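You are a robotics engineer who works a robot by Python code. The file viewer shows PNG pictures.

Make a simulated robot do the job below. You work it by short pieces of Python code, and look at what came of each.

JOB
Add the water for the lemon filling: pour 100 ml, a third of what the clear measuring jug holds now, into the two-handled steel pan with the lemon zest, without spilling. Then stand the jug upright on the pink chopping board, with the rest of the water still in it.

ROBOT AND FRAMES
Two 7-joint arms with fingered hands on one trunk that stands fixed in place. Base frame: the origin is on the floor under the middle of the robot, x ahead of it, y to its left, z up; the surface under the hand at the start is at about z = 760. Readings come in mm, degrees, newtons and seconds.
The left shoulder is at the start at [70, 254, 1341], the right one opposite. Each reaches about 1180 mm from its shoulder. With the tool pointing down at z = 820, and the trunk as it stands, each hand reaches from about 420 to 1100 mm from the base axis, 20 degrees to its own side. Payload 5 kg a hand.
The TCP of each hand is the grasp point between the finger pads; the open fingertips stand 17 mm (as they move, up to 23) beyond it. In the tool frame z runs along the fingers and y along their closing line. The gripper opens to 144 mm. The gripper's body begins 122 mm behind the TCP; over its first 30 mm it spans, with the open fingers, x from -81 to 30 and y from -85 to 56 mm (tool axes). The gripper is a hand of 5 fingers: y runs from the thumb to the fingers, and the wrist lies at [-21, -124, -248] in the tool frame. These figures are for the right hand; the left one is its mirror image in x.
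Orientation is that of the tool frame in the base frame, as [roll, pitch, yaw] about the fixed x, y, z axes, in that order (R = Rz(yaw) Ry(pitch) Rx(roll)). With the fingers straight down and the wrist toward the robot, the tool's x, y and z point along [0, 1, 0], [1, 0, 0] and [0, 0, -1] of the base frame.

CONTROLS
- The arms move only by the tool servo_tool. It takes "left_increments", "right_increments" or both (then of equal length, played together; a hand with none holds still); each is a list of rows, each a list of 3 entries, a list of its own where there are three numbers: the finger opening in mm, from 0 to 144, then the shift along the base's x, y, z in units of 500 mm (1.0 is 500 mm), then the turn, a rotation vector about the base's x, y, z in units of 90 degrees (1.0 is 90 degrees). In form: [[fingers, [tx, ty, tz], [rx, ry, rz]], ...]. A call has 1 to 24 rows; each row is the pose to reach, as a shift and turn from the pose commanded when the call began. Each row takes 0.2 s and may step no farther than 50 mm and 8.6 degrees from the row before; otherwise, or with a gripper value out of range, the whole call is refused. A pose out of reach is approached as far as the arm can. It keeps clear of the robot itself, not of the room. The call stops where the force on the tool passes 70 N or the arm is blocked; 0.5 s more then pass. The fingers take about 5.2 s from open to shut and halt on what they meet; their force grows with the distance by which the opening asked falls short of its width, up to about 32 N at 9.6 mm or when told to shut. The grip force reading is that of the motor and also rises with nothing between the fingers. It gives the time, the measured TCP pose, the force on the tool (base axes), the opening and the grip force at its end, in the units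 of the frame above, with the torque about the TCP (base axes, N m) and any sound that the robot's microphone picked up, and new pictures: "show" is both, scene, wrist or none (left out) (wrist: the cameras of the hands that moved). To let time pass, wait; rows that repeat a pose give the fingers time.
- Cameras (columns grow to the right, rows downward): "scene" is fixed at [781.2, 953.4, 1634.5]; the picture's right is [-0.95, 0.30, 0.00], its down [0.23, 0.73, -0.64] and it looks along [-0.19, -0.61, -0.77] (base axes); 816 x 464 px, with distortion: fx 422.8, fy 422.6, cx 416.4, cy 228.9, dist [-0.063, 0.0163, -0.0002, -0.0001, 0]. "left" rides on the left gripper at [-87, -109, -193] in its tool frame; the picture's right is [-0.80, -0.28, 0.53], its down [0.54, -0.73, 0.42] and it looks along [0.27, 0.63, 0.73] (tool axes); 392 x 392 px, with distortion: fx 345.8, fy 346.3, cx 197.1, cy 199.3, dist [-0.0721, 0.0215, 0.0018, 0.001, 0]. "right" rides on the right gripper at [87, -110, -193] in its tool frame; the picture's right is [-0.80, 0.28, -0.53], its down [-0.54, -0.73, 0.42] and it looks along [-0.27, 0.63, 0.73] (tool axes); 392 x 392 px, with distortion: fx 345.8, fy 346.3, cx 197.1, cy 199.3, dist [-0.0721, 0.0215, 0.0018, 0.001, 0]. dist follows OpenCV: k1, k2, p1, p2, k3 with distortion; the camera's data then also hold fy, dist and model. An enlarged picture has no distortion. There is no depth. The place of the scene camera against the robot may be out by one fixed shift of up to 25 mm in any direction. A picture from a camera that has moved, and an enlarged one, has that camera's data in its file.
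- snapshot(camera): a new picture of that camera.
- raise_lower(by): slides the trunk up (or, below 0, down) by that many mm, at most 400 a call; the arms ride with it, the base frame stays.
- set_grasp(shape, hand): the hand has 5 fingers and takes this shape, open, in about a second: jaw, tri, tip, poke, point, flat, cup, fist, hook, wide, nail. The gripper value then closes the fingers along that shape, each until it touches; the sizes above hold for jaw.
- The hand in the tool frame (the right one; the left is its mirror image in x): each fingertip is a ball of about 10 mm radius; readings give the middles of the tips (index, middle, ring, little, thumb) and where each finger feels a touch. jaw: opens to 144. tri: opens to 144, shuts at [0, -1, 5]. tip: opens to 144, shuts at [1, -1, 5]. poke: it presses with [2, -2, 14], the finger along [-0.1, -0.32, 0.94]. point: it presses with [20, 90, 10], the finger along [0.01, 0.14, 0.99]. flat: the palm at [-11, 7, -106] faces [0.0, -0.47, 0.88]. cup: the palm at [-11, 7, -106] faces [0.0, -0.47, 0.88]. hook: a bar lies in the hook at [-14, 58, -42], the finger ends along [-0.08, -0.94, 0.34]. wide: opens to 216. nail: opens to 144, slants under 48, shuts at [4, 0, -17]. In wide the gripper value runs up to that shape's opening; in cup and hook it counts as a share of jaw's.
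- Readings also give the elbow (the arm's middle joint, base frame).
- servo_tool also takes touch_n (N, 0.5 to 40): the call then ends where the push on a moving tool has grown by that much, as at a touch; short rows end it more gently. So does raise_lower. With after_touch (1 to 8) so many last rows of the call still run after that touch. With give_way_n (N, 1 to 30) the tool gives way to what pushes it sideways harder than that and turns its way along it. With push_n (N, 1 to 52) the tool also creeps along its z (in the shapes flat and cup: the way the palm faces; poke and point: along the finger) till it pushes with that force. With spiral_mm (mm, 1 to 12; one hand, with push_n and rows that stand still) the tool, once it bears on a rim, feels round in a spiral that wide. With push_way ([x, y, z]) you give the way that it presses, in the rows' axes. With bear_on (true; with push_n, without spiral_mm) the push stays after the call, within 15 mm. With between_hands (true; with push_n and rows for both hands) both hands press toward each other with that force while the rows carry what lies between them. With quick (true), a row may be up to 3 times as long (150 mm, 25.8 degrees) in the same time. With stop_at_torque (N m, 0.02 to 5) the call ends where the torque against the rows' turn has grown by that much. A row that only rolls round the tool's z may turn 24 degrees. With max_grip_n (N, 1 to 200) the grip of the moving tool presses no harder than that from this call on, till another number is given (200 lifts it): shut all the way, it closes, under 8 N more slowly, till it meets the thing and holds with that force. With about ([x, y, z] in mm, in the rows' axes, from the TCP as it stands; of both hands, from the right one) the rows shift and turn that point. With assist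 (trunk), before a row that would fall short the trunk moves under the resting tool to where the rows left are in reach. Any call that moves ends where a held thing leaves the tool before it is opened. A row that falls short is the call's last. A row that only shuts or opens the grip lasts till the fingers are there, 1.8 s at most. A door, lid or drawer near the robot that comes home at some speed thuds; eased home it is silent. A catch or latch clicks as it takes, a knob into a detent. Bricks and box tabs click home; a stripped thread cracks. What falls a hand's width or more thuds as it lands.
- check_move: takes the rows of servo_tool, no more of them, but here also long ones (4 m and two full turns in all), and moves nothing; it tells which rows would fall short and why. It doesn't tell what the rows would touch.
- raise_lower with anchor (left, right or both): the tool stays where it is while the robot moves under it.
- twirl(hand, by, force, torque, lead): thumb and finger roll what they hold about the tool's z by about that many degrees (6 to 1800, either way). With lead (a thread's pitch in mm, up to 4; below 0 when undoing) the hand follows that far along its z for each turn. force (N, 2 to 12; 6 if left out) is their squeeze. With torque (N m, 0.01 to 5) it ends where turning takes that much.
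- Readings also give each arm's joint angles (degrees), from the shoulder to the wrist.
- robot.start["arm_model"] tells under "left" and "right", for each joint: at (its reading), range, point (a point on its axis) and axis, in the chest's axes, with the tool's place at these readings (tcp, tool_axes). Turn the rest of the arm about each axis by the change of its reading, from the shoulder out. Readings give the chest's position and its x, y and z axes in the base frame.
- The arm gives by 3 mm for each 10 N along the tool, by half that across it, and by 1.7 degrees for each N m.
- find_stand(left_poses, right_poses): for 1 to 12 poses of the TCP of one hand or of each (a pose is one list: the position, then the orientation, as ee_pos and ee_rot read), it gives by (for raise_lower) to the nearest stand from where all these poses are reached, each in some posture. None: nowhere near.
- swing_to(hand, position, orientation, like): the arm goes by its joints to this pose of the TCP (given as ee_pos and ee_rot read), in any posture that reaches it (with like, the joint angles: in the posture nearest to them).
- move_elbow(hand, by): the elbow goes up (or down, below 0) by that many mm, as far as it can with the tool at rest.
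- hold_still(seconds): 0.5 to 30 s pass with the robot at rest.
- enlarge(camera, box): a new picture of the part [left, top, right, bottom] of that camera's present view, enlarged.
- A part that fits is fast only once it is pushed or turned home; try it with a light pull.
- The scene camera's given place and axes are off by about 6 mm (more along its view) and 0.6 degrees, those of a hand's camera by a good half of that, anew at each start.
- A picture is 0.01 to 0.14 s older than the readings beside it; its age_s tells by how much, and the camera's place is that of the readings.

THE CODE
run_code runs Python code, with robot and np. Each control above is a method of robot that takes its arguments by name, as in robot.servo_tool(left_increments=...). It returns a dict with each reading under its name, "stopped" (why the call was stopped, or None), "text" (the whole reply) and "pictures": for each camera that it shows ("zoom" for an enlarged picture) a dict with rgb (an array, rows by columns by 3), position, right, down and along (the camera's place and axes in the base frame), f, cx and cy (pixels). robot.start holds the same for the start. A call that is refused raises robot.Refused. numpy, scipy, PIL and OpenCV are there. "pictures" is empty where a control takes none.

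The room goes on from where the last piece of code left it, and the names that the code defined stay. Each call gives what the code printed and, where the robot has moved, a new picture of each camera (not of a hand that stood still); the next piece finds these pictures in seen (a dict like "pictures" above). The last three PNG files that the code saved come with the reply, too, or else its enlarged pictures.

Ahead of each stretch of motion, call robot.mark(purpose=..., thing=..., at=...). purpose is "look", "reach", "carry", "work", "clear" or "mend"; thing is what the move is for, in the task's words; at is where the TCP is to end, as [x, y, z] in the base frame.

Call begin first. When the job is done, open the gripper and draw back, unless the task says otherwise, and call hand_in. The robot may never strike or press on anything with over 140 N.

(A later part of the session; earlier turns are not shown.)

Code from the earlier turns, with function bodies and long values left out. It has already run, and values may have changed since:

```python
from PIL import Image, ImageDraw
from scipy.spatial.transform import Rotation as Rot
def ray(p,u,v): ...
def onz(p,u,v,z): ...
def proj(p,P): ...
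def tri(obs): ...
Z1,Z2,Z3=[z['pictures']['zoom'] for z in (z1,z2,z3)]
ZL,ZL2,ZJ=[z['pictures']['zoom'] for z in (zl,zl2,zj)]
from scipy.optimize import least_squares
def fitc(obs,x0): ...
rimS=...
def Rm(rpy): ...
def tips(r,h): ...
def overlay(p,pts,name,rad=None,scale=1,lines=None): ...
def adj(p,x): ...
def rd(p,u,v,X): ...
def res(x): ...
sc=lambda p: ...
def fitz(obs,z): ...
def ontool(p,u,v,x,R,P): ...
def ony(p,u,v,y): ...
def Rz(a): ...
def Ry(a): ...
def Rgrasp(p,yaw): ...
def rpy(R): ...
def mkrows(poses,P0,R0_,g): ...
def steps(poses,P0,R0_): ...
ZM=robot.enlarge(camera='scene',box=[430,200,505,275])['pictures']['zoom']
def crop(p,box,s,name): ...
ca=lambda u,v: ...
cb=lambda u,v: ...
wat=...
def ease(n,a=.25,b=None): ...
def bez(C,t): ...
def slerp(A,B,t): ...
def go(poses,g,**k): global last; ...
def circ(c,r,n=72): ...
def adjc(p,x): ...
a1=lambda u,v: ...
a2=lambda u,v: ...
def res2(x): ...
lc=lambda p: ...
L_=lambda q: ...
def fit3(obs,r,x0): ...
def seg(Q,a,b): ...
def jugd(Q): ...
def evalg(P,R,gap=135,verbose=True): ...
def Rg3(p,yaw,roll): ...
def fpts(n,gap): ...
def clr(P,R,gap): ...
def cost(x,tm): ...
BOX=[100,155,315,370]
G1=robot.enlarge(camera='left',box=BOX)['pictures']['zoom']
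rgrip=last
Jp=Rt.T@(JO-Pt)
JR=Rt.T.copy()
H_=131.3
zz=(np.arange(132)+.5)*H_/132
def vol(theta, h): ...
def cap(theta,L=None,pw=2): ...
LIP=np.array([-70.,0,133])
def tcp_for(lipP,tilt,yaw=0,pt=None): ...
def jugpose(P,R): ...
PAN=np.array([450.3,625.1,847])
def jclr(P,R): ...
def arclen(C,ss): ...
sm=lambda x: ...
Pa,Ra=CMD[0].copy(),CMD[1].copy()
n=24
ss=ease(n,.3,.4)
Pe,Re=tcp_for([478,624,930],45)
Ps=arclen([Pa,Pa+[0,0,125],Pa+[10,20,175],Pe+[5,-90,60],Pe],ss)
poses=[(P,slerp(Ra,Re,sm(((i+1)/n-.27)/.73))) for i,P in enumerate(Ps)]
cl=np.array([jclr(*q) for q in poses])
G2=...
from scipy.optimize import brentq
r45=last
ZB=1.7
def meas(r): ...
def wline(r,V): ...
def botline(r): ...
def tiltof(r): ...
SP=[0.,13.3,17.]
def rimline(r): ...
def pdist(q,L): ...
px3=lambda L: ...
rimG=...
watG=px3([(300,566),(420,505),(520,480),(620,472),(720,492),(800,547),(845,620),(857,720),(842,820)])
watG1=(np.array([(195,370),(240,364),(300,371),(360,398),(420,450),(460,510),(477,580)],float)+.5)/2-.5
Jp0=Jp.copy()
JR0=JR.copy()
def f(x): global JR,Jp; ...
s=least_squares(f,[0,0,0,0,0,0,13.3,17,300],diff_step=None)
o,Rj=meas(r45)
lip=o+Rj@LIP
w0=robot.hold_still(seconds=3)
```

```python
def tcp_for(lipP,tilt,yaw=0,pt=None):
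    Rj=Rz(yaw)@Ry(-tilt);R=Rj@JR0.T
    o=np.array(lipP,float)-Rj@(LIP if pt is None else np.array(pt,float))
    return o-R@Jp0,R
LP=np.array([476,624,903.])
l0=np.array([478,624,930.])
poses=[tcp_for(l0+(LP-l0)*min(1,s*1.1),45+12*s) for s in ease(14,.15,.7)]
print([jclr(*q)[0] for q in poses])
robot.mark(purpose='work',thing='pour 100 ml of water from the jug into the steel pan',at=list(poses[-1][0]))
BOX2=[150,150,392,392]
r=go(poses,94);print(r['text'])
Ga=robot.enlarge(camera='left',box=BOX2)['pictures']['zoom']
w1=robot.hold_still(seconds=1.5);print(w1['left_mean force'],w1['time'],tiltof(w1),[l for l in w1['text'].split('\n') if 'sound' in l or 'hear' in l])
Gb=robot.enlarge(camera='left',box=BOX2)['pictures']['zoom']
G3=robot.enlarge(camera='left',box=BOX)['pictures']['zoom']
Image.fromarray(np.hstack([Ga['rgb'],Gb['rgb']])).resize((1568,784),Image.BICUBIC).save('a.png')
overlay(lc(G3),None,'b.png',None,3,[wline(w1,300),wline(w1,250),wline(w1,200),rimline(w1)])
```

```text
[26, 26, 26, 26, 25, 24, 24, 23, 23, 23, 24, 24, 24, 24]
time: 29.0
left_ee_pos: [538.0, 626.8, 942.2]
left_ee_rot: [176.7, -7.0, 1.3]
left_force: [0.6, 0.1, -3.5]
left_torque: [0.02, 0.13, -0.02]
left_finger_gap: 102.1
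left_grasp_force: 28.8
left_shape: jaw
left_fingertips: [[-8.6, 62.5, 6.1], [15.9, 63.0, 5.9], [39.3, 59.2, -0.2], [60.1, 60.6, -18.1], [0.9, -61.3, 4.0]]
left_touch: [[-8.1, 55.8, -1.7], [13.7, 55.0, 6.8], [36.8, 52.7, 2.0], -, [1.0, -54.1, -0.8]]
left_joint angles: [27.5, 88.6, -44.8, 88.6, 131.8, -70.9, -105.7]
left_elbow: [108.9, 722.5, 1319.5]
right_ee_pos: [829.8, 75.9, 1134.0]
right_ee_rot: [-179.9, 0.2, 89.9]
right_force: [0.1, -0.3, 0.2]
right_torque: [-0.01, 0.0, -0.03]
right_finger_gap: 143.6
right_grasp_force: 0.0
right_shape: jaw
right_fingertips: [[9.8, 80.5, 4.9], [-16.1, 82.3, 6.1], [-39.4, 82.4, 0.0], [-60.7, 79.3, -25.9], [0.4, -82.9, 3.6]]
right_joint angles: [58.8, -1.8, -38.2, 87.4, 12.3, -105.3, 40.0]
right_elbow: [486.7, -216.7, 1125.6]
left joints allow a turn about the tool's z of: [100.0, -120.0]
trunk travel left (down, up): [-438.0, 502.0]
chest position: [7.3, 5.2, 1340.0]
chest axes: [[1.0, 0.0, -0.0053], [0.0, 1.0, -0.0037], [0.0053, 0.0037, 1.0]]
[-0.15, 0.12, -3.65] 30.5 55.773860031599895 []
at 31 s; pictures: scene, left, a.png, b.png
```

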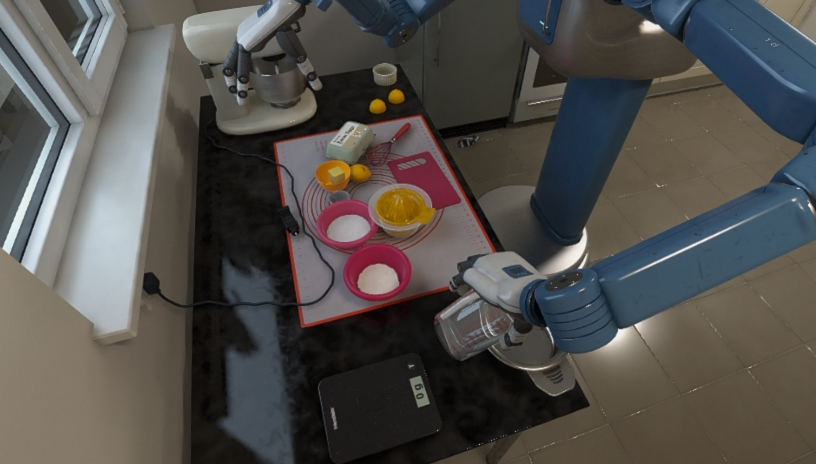

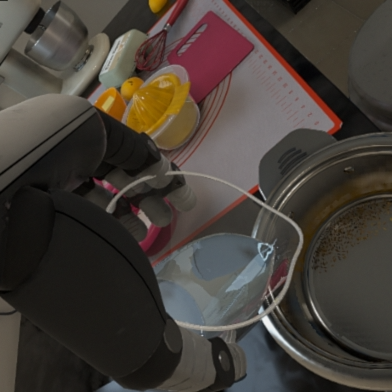

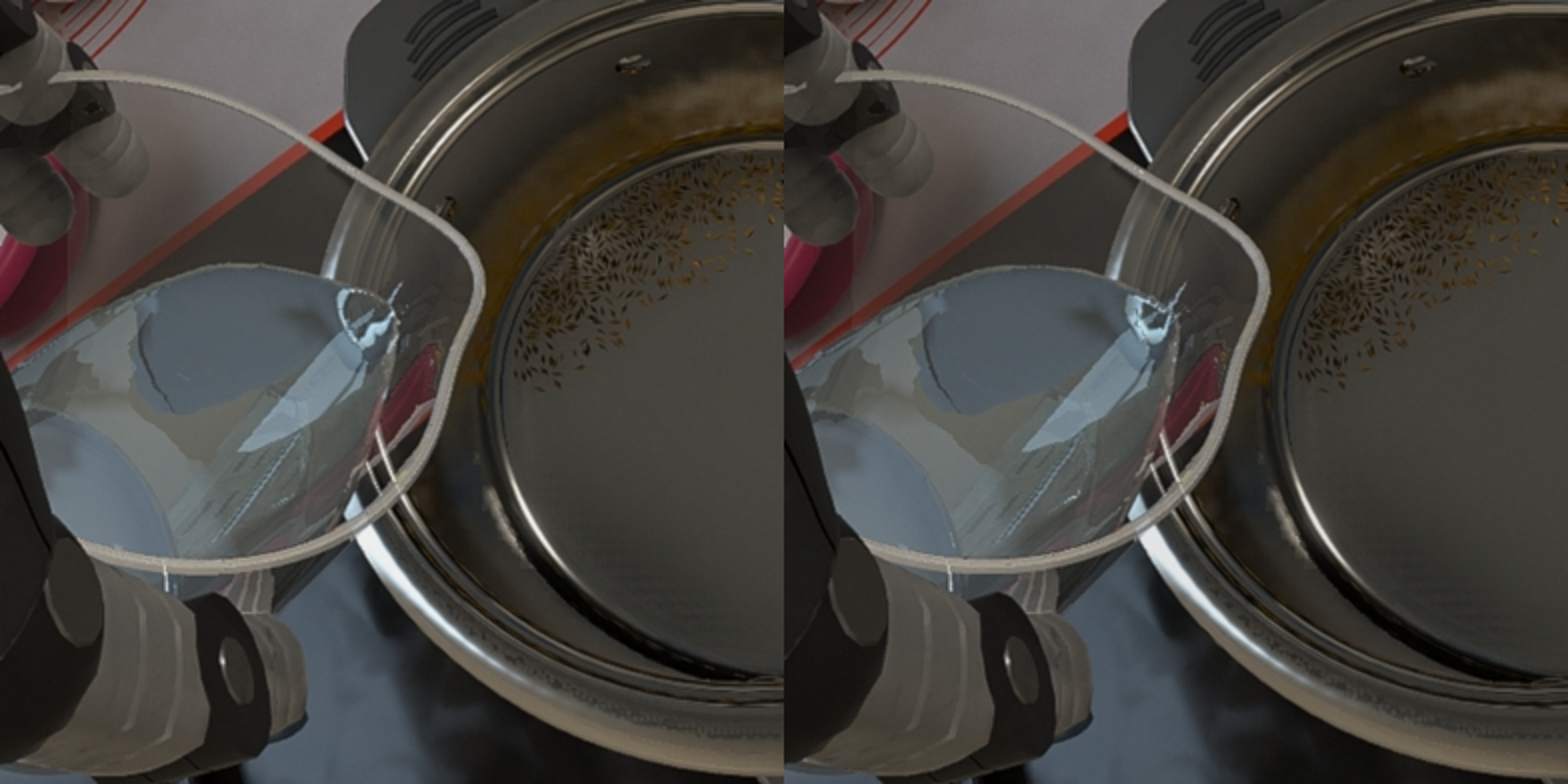

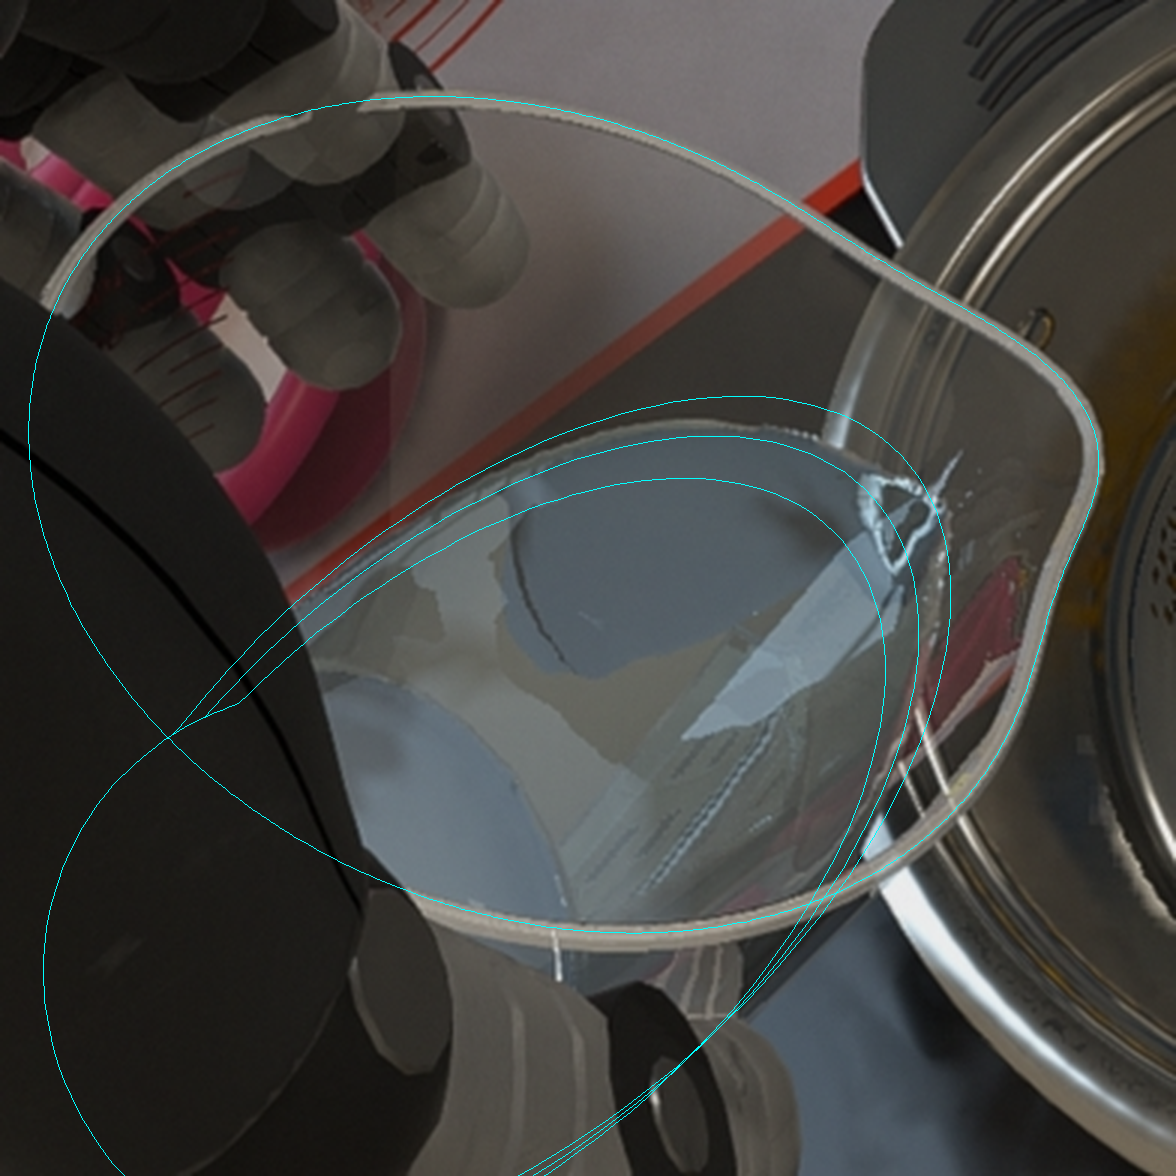

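```python
r57=w1
G3b=robot.enlarge(camera='left',box=[150,205,310,345])['pictures']['zoom']
SJ=robot.enlarge(camera='scene',box=[425,285,545,370])['pictures']['zoom']
def enh(p,s,name,gam=.7):
    a=(255*(p['rgb']/255.)**gam).astype(np.uint8);Image.fromarray(a).resize((a.shape[1]*s,a.shape[0]*s),Image.BICUBIC).save(name)
enh(G3,3,'a.png');enh(G3b,3,'b.png')
overlay(sc(SJ),None,'c.png',None,2,[wline(w1,300),botline(w1),rimline(w1)])
```

```text
at 31 s; pictures: a.png, b.png, c.png
```

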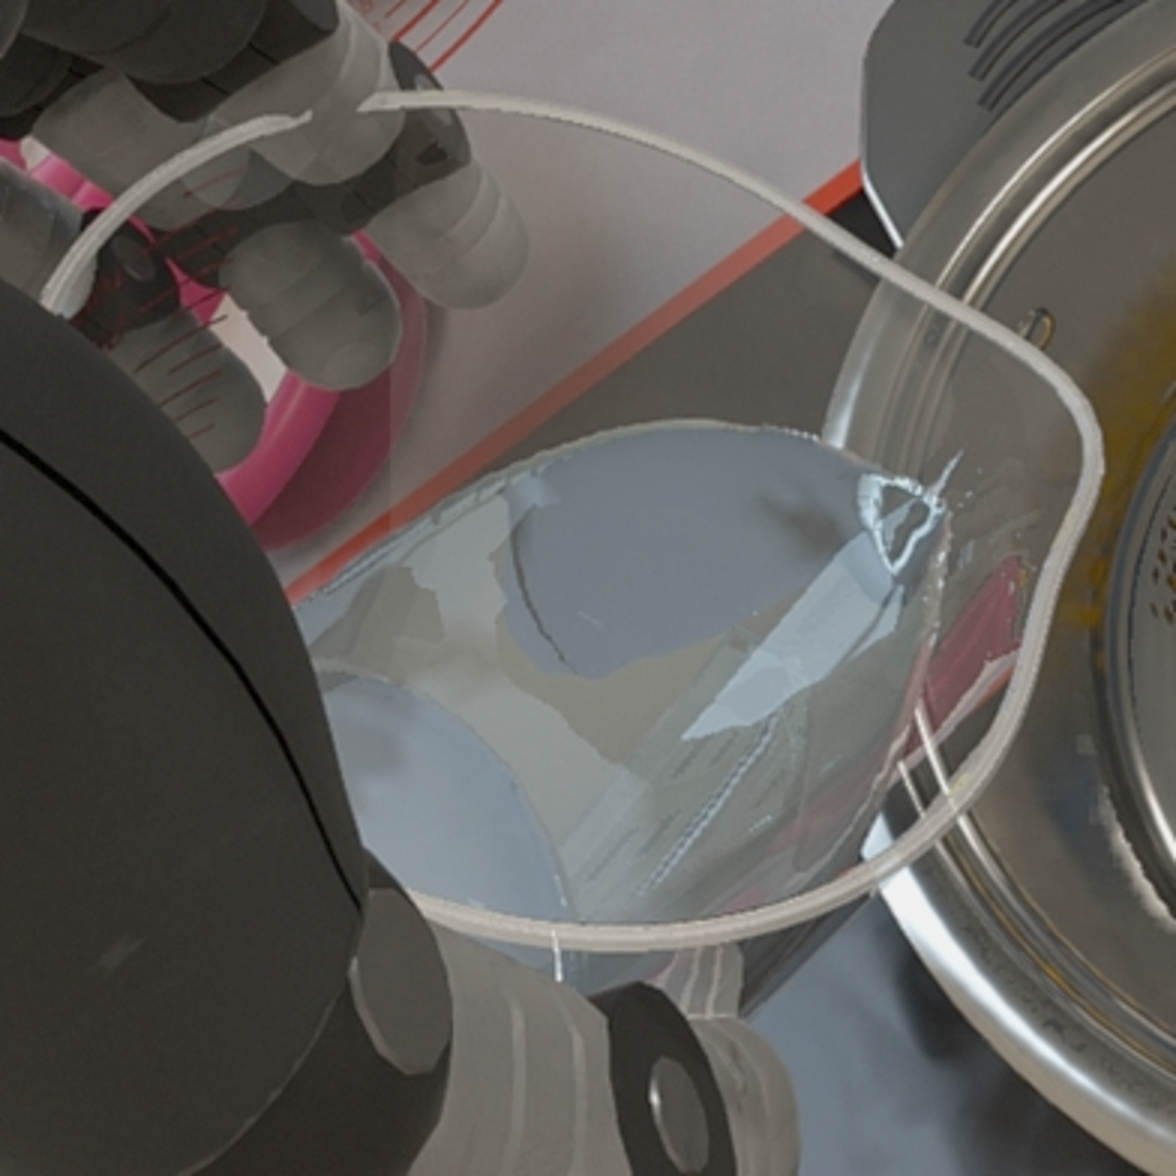

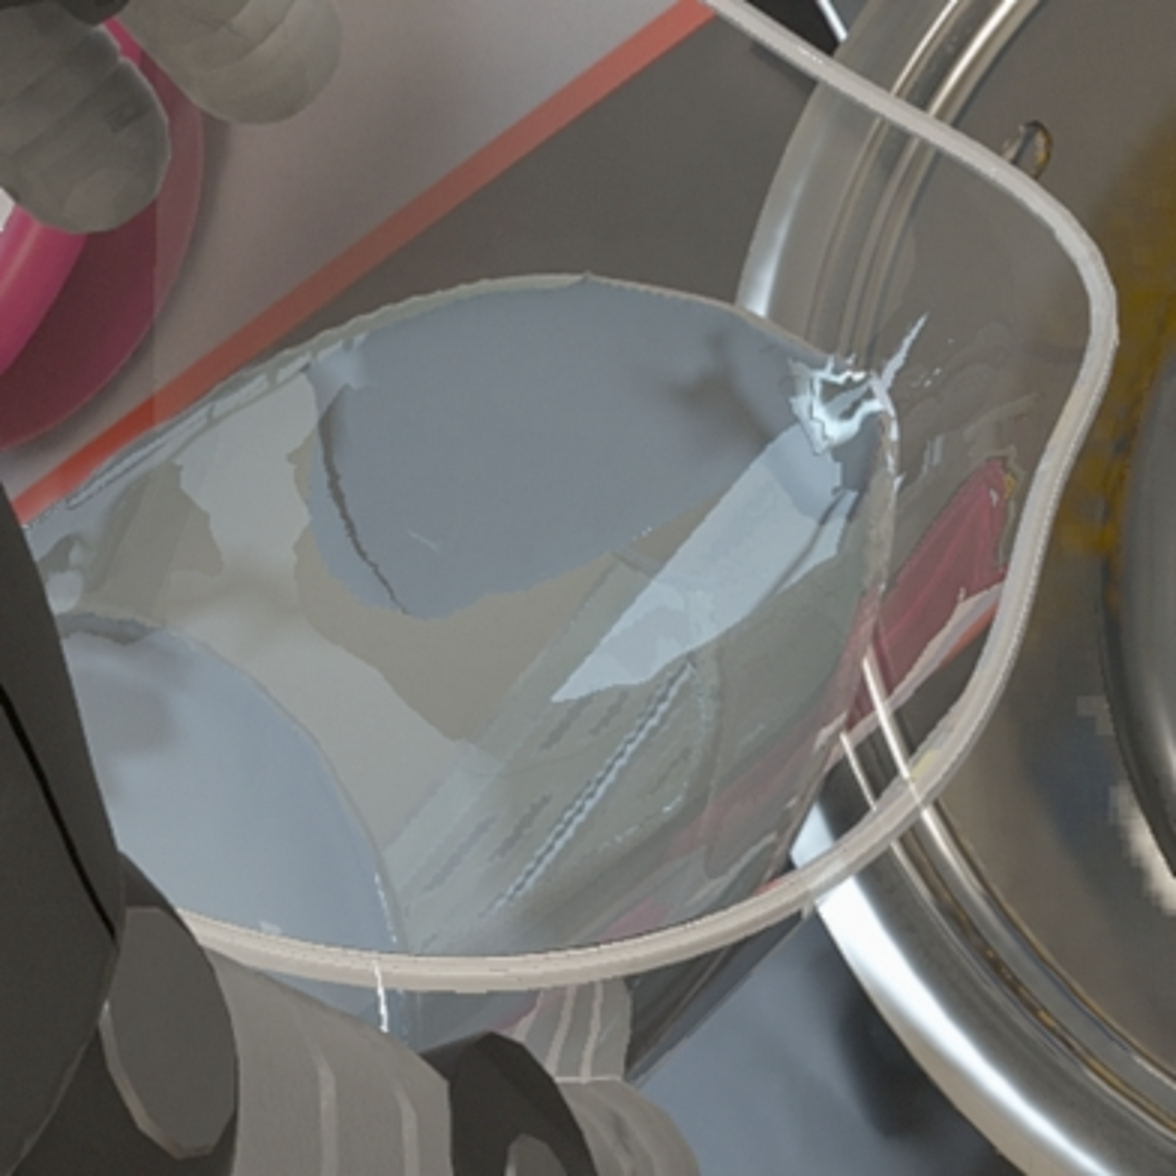

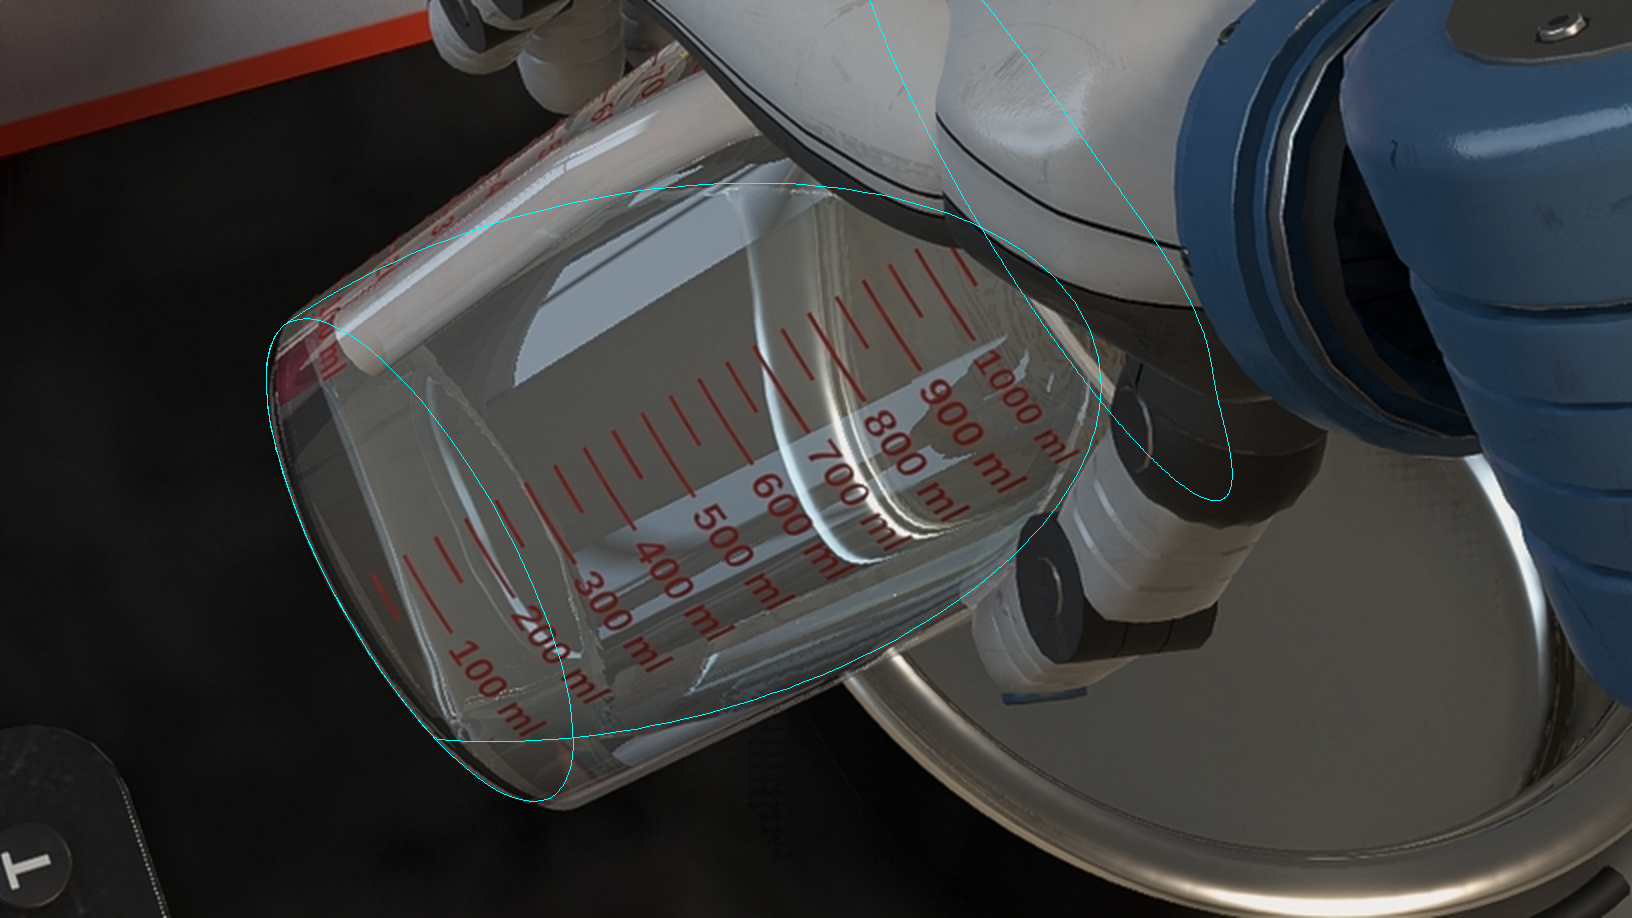

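```python
# tick ends (label side), 100..1000 ml
tk0=np.array([ca(*q)[1:] for q in [(268,936),(275,868),(280,802),(286,735),(291,666),(295,602),(300,538),(305,471),(309,406),(315,344)]])
tk0b=np.array([ca(*q)[1:] for q in [(160,853),(162,784),(164,714),(166,645),(168,576),(171,508),(173,441),(175,374),(177,308),(179,243)]])
tk1=(np.array([(451,633),(515,597),(575,563),(635,529),(694,496),(752,464),(809,432),(864,401),(920,370),(973,340)],float)+.5)/2-.5
tk1b=(np.array([(405,556),(467,520),(528,484),(586,448),(643,413),(699,379),(755,346),(810,312),(864,280),(918,250)],float)+.5)/2-.5
def hV(V,r0,k):return ((r0**3+3*k*V*1000/np.pi)**(1/3)-r0)/k
def ticks(r0,k,zb,az):
    z=hV(np.arange(1,11)*100.,r0,k);r=r0+k*z+1.7;a=np.radians(az);return np.c_[r*np.cos(a),r*np.sin(a),z+zb]
def f(x):
    r0,k,zb,a1_,a2_=x[:5];o=[]
    O=np.array([x[5],x[6],761])
    for az,t0,t1 in((a1_,tk0,tk1),(a2_,tk0b,tk1b)):
        T=ticks(r0,k,zb,az)
        o+=list((proj(sc(ZM),T+O)-t0).ravel()/.5)
        Rj=Rot.from_rotvec(np.radians([x[10],0,x[12]])).as_matrix()@Ry(-x[11])
        o+=list((proj(sc(SJ),T@Rj.T+x[7:10])-t1).ravel()/.5)
    for _,u,v in rimS:o.append((np.hypot(*(onz(sc(ZJ),u,v,761+x[13])[:2]-O[:2]))-(r0+k*(x[13]-zb)+.8))/.4)
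    for _,u,v in wat:o.append((np.hypot(*(onz(sc(ZM),u,v,761+zb+hV(300,r0,k)+x[14])[:2]-O[:2]))-(r0+k*hV(300,r0,k)))/.4)
    o+=list((x[7:10]-o57)/3)+[x[10]/.5,x[12]/.5,(zb-2.5)/1.5,x[14]/1.5]
    return np.array(o)
P_,R_=np.array(r57['left_ee_pos']),Rm(r57['left_ee_rot']);o57=P_+R_@Jp0
s=least_squares(f,np.r_[47.2,.0705,1.7,40,20,480,378,o57,0,57,0,133,0]);print(np.round(s.x,3).tolist(),o57,s.fun.std())
print(np.sqrt(np.diag(np.linalg.inv(s.jac.T@s.jac))).round(3).tolist())
```

```text
[47.651, 0.065, 1.486, 37.045, 20.288, 480.405, 378.438, 618.652, 622.343, 885.959, 0.026, 54.486, -0.558, 133.649, 1.103] [623.6 624.4 889.8] 0.7755990470121703
[0.124, 0.001, 0.955, 0.174, 0.178, 0.317, 0.638, 0.896, 0.868, 2.087, 0.35, 0.525, 0.328, 0.837, 0.287]
at 31 s; pictures: none, as the robot has not moved
```

```python
R0J,KJ=47.55,0.066
def vol(theta,h):
    t=np.radians(theta);r=R0J+KJ*zz
    d=np.clip((zz*np.cos(t)-h)/np.sin(t)/r,-1,1)
    return (r*r*(np.arccos(d)-d*np.sqrt(1-d*d))).sum()*H_/132/1000
MEN=[0.,0.]
def wline(r,V,dth=0):
    o,Rj=meas(r);up=(Ry(-dth)@Rj)[2];th=max(np.degrees(np.arccos(min(1,up[2]))),.3);h=brentq(lambda h:vol(th,h)-V,-80,140)+MEN[0]
    a=np.linspace(0,2*np.pi,361);c=up[0]*np.cos(a)+up[1]*np.sin(a)
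    z=np.clip((h-(R0J+MEN[1])*c)/(up[2]+KJ*c),0,H_);rr=R0J+MEN[1]+KJ*z
    return np.c_[rr*np.cos(a),rr*np.sin(a),z+ZB]@Rj.T+o
rimG3=px3([(60,283),(120,203),(220,138),(420,99),(550,111),(700,160),(820,228),(920,287),(1010,339),(1060,382),(1090,428),(1090,480),(1065,557),(1040,635),(1017,710),(968,790),(880,866),(750,923),(620,940),(500,926)])
watG3=px3([(297,604),(370,548),(440,501),(510,466),(580,439),(650,421),(700,419)])
def f(x):
    global Jp,JR
    Jp=Jp0+JR0@x[:3];JR=JR0@Rot.from_rotvec(np.radians([x[3],x[4],0])).as_matrix();SP[:]=x[5:8];MEN[:]=x[8:10]
    a=proj(lc(G2),rimline(r45));b=proj(lc(G2),wline(r45,300,x[10]));c=proj(lc(G1),wline(rgrip,300));d=proj(lc(G3),wline(r57,300,x[11]));e=proj(lc(G3),rimline(r57))
    return [pdist(q,a) for q in rimG]+[pdist(q,e) for q in rimG3]+[pdist(q,b) for q in watG]+[pdist(q,c) for q in watG1]+[pdist(q,d) for q in watG3]+list(x[:3]/3)+list(x[3:5]/.4)+[(x[8]-1)/.5,x[9]/.5,x[10]/2,(x[11]-x[10]*1.2)/.5]
s=least_squares(f,[-1,-2,0,0,0,-1,13.9,18.7,1,0,-1,-2]);print(np.round(s.x,2).tolist(),s.fun);f(s.x);XC=s.x
print(tiltof(r45)+XC[10],tiltof(r57)+XC[11])
overlay(lc(G3),None,'b.png',None,3,[wline(r57,V,XC[11]) for V in(300,250,200)]+[rimline(r57)])
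```

```text
[-2.09, -1.81, 0.28, -0.16, 1.61, -1.17, 13.6, 18.43, 0.54, 0.23, -0.35, -2.17] [ 1.5 -1.5 -1.4  0.4  0.3  0.8  0.9 -0.3 -0.6 -0.6 -0.8 -0.3 -1.1 -1.2 -0.6  0.6  1.1  0.2 -0.3  0.9 -0.5 -1.5 -1.4  0.   0.3  0.9  1.2  0.6  0.3  0.6  0.2
  1.4  0.5  0.4  0.2  0.8  1.  -0.5 -1.7 -1.4  1.8  1.3  0.1  0.6  1.4  1.2  1.  -0.7 -0.4 -0.7  1.   2.4  1.9  0.8  0.9 -0.4 -2.1 -2.4 -1.7 -1.8 -1.4 -0.8
 -1.6 -0.7 -0.6  0.1 -0.4  4.  -0.9  0.5 -0.2 -3.5]
42.851452193013024 53.232657145028384
at 31 s; pictures: b.png
```

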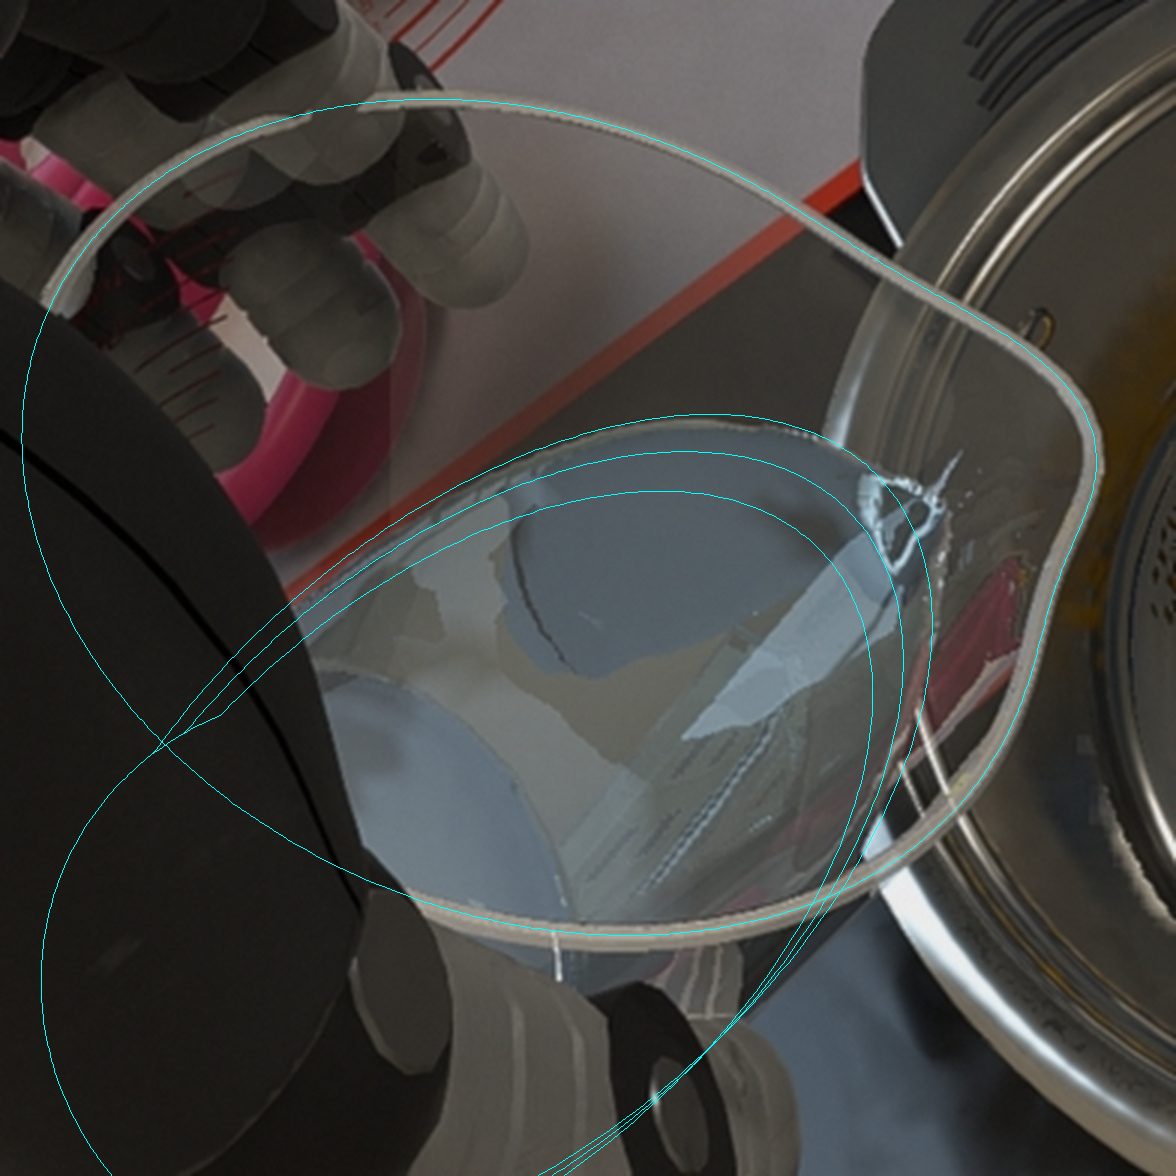

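```python
Zp=robot.enlarge(camera='scene',box=[460,260,600,410])['pictures']['zoom']
Image.fromarray(np.hstack([Z2['rgb'][140:345,290:550],Zp['rgb'][140:345,290:550]])).resize((1560,615),Image.BICUBIC).save('a.png')
Gp=robot.enlarge(camera='left',box=[290,190,392,292])['pictures']['zoom']
Gq=robot.enlarge(camera='left',box=[290,270,392,372])['pictures']['zoom']
a=np.hstack([Gp['rgb'],Gq['rgb']]);Image.fromarray(a).resize((1568,784),Image.BICUBIC).save('b.png')
enh(G2,3,'c.png')
```

```text
at 31 s; pictures: a.png, b.png, c.png
```

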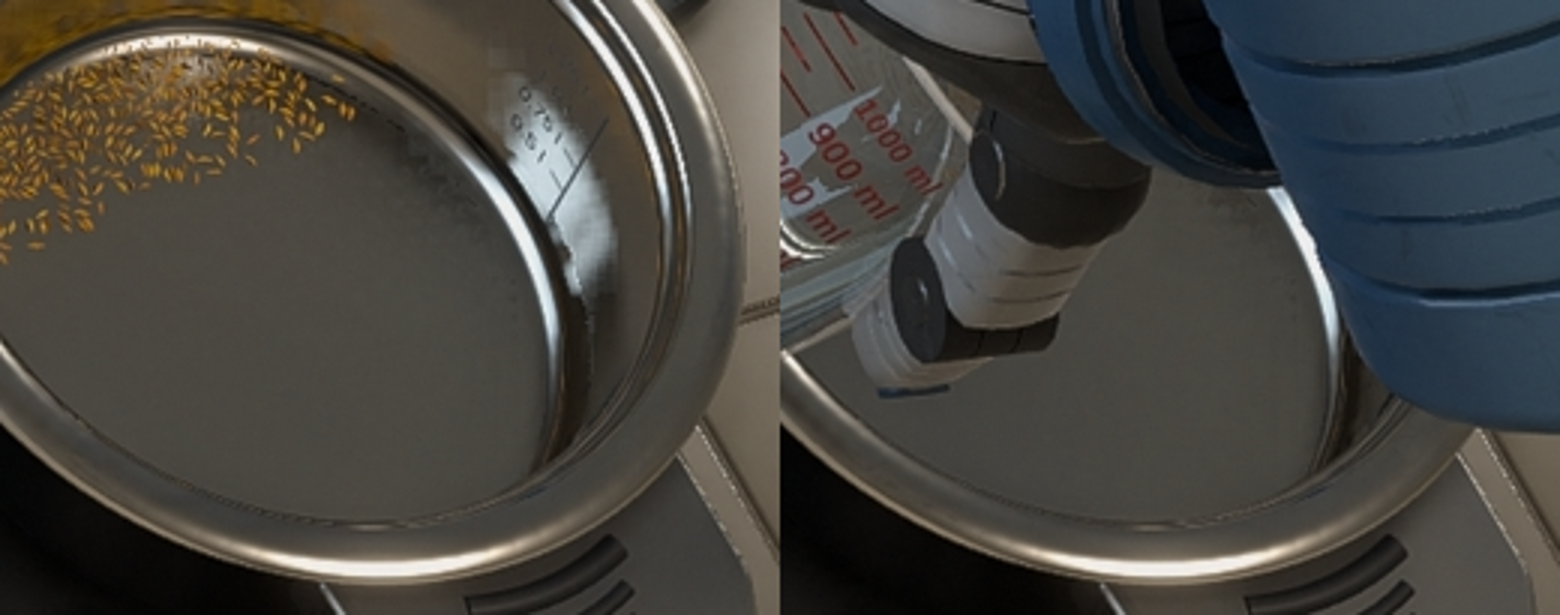

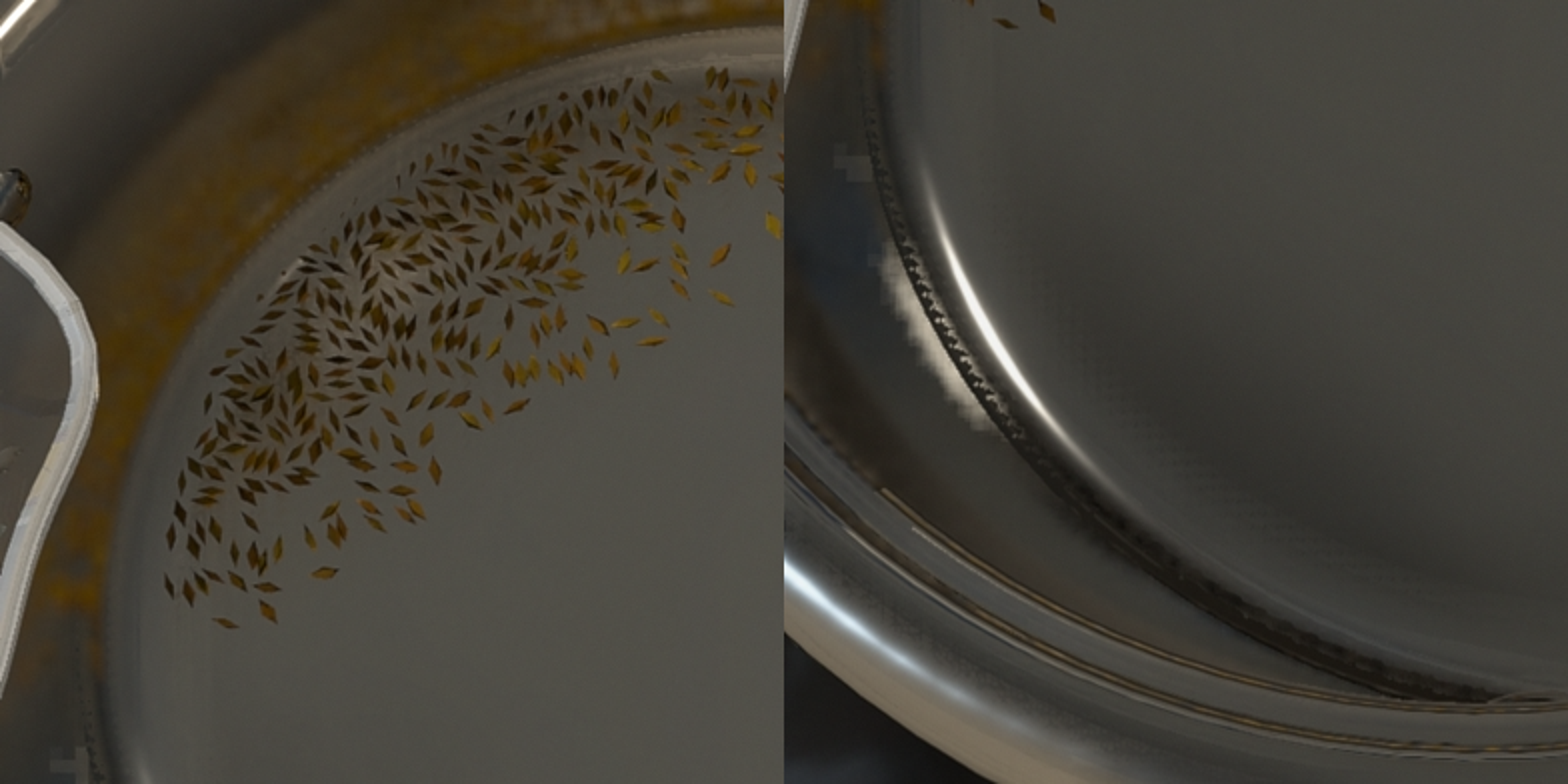

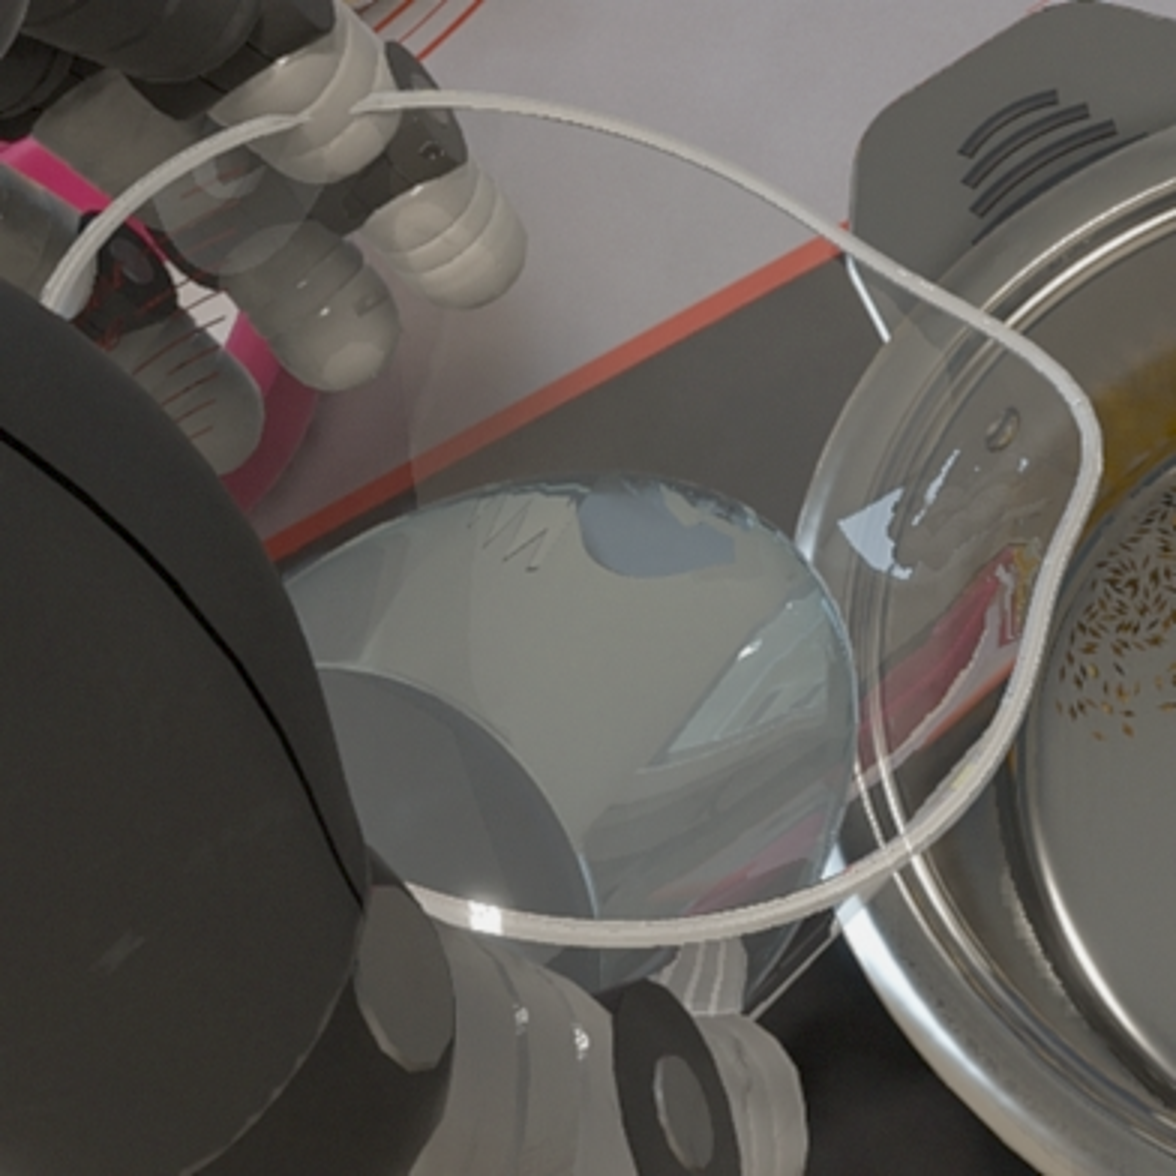

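```python
poses=[tcp_for(LP+[0,0,-3*s],57+4*s) for s in ease(7,.25,.3)]
r=go(poses,94);print(r['time'],r['left_ee_rot'],r['left_force'],[l for l in r['text'].split('\n') if not l.startswith(('left','right','chest','trunk'))])
Ga=robot.enlarge(camera='left',box=BOX2)['pictures']['zoom']
w2=robot.hold_still(seconds=1.0);print(w2['left_mean force'],w2['time'],tiltof(w2))
Gb=robot.enlarge(camera='left',box=BOX2)['pictures']['zoom']
G4=robot.enlarge(camera='left',box=BOX)['pictures']['zoom']
SJ4=robot.enlarge(camera='scene',box=[425,285,545,370])['pictures']['zoom']
Image.fromarray(np.hstack([Ga['rgb'],Gb['rgb']])).resize((1568,784),Image.BICUBIC).save('a.png')
overlay(lc(G4),None,'b.png',None,3,[wline(w2,V,XC[11]) for V in(300,250,200)]+[rimline(w2)])
enh(SJ4,2,'c.png',.9)
```

```text
32.7 [176.6, -10.9, 1.3] [0.3, -0.2, -3.2] ['time: 32.7']
[-0.09, -0.54, -3.66] 33.8 59.41299788802697
at 34 s; pictures: scene, left, a.png, b.png, c.png
```

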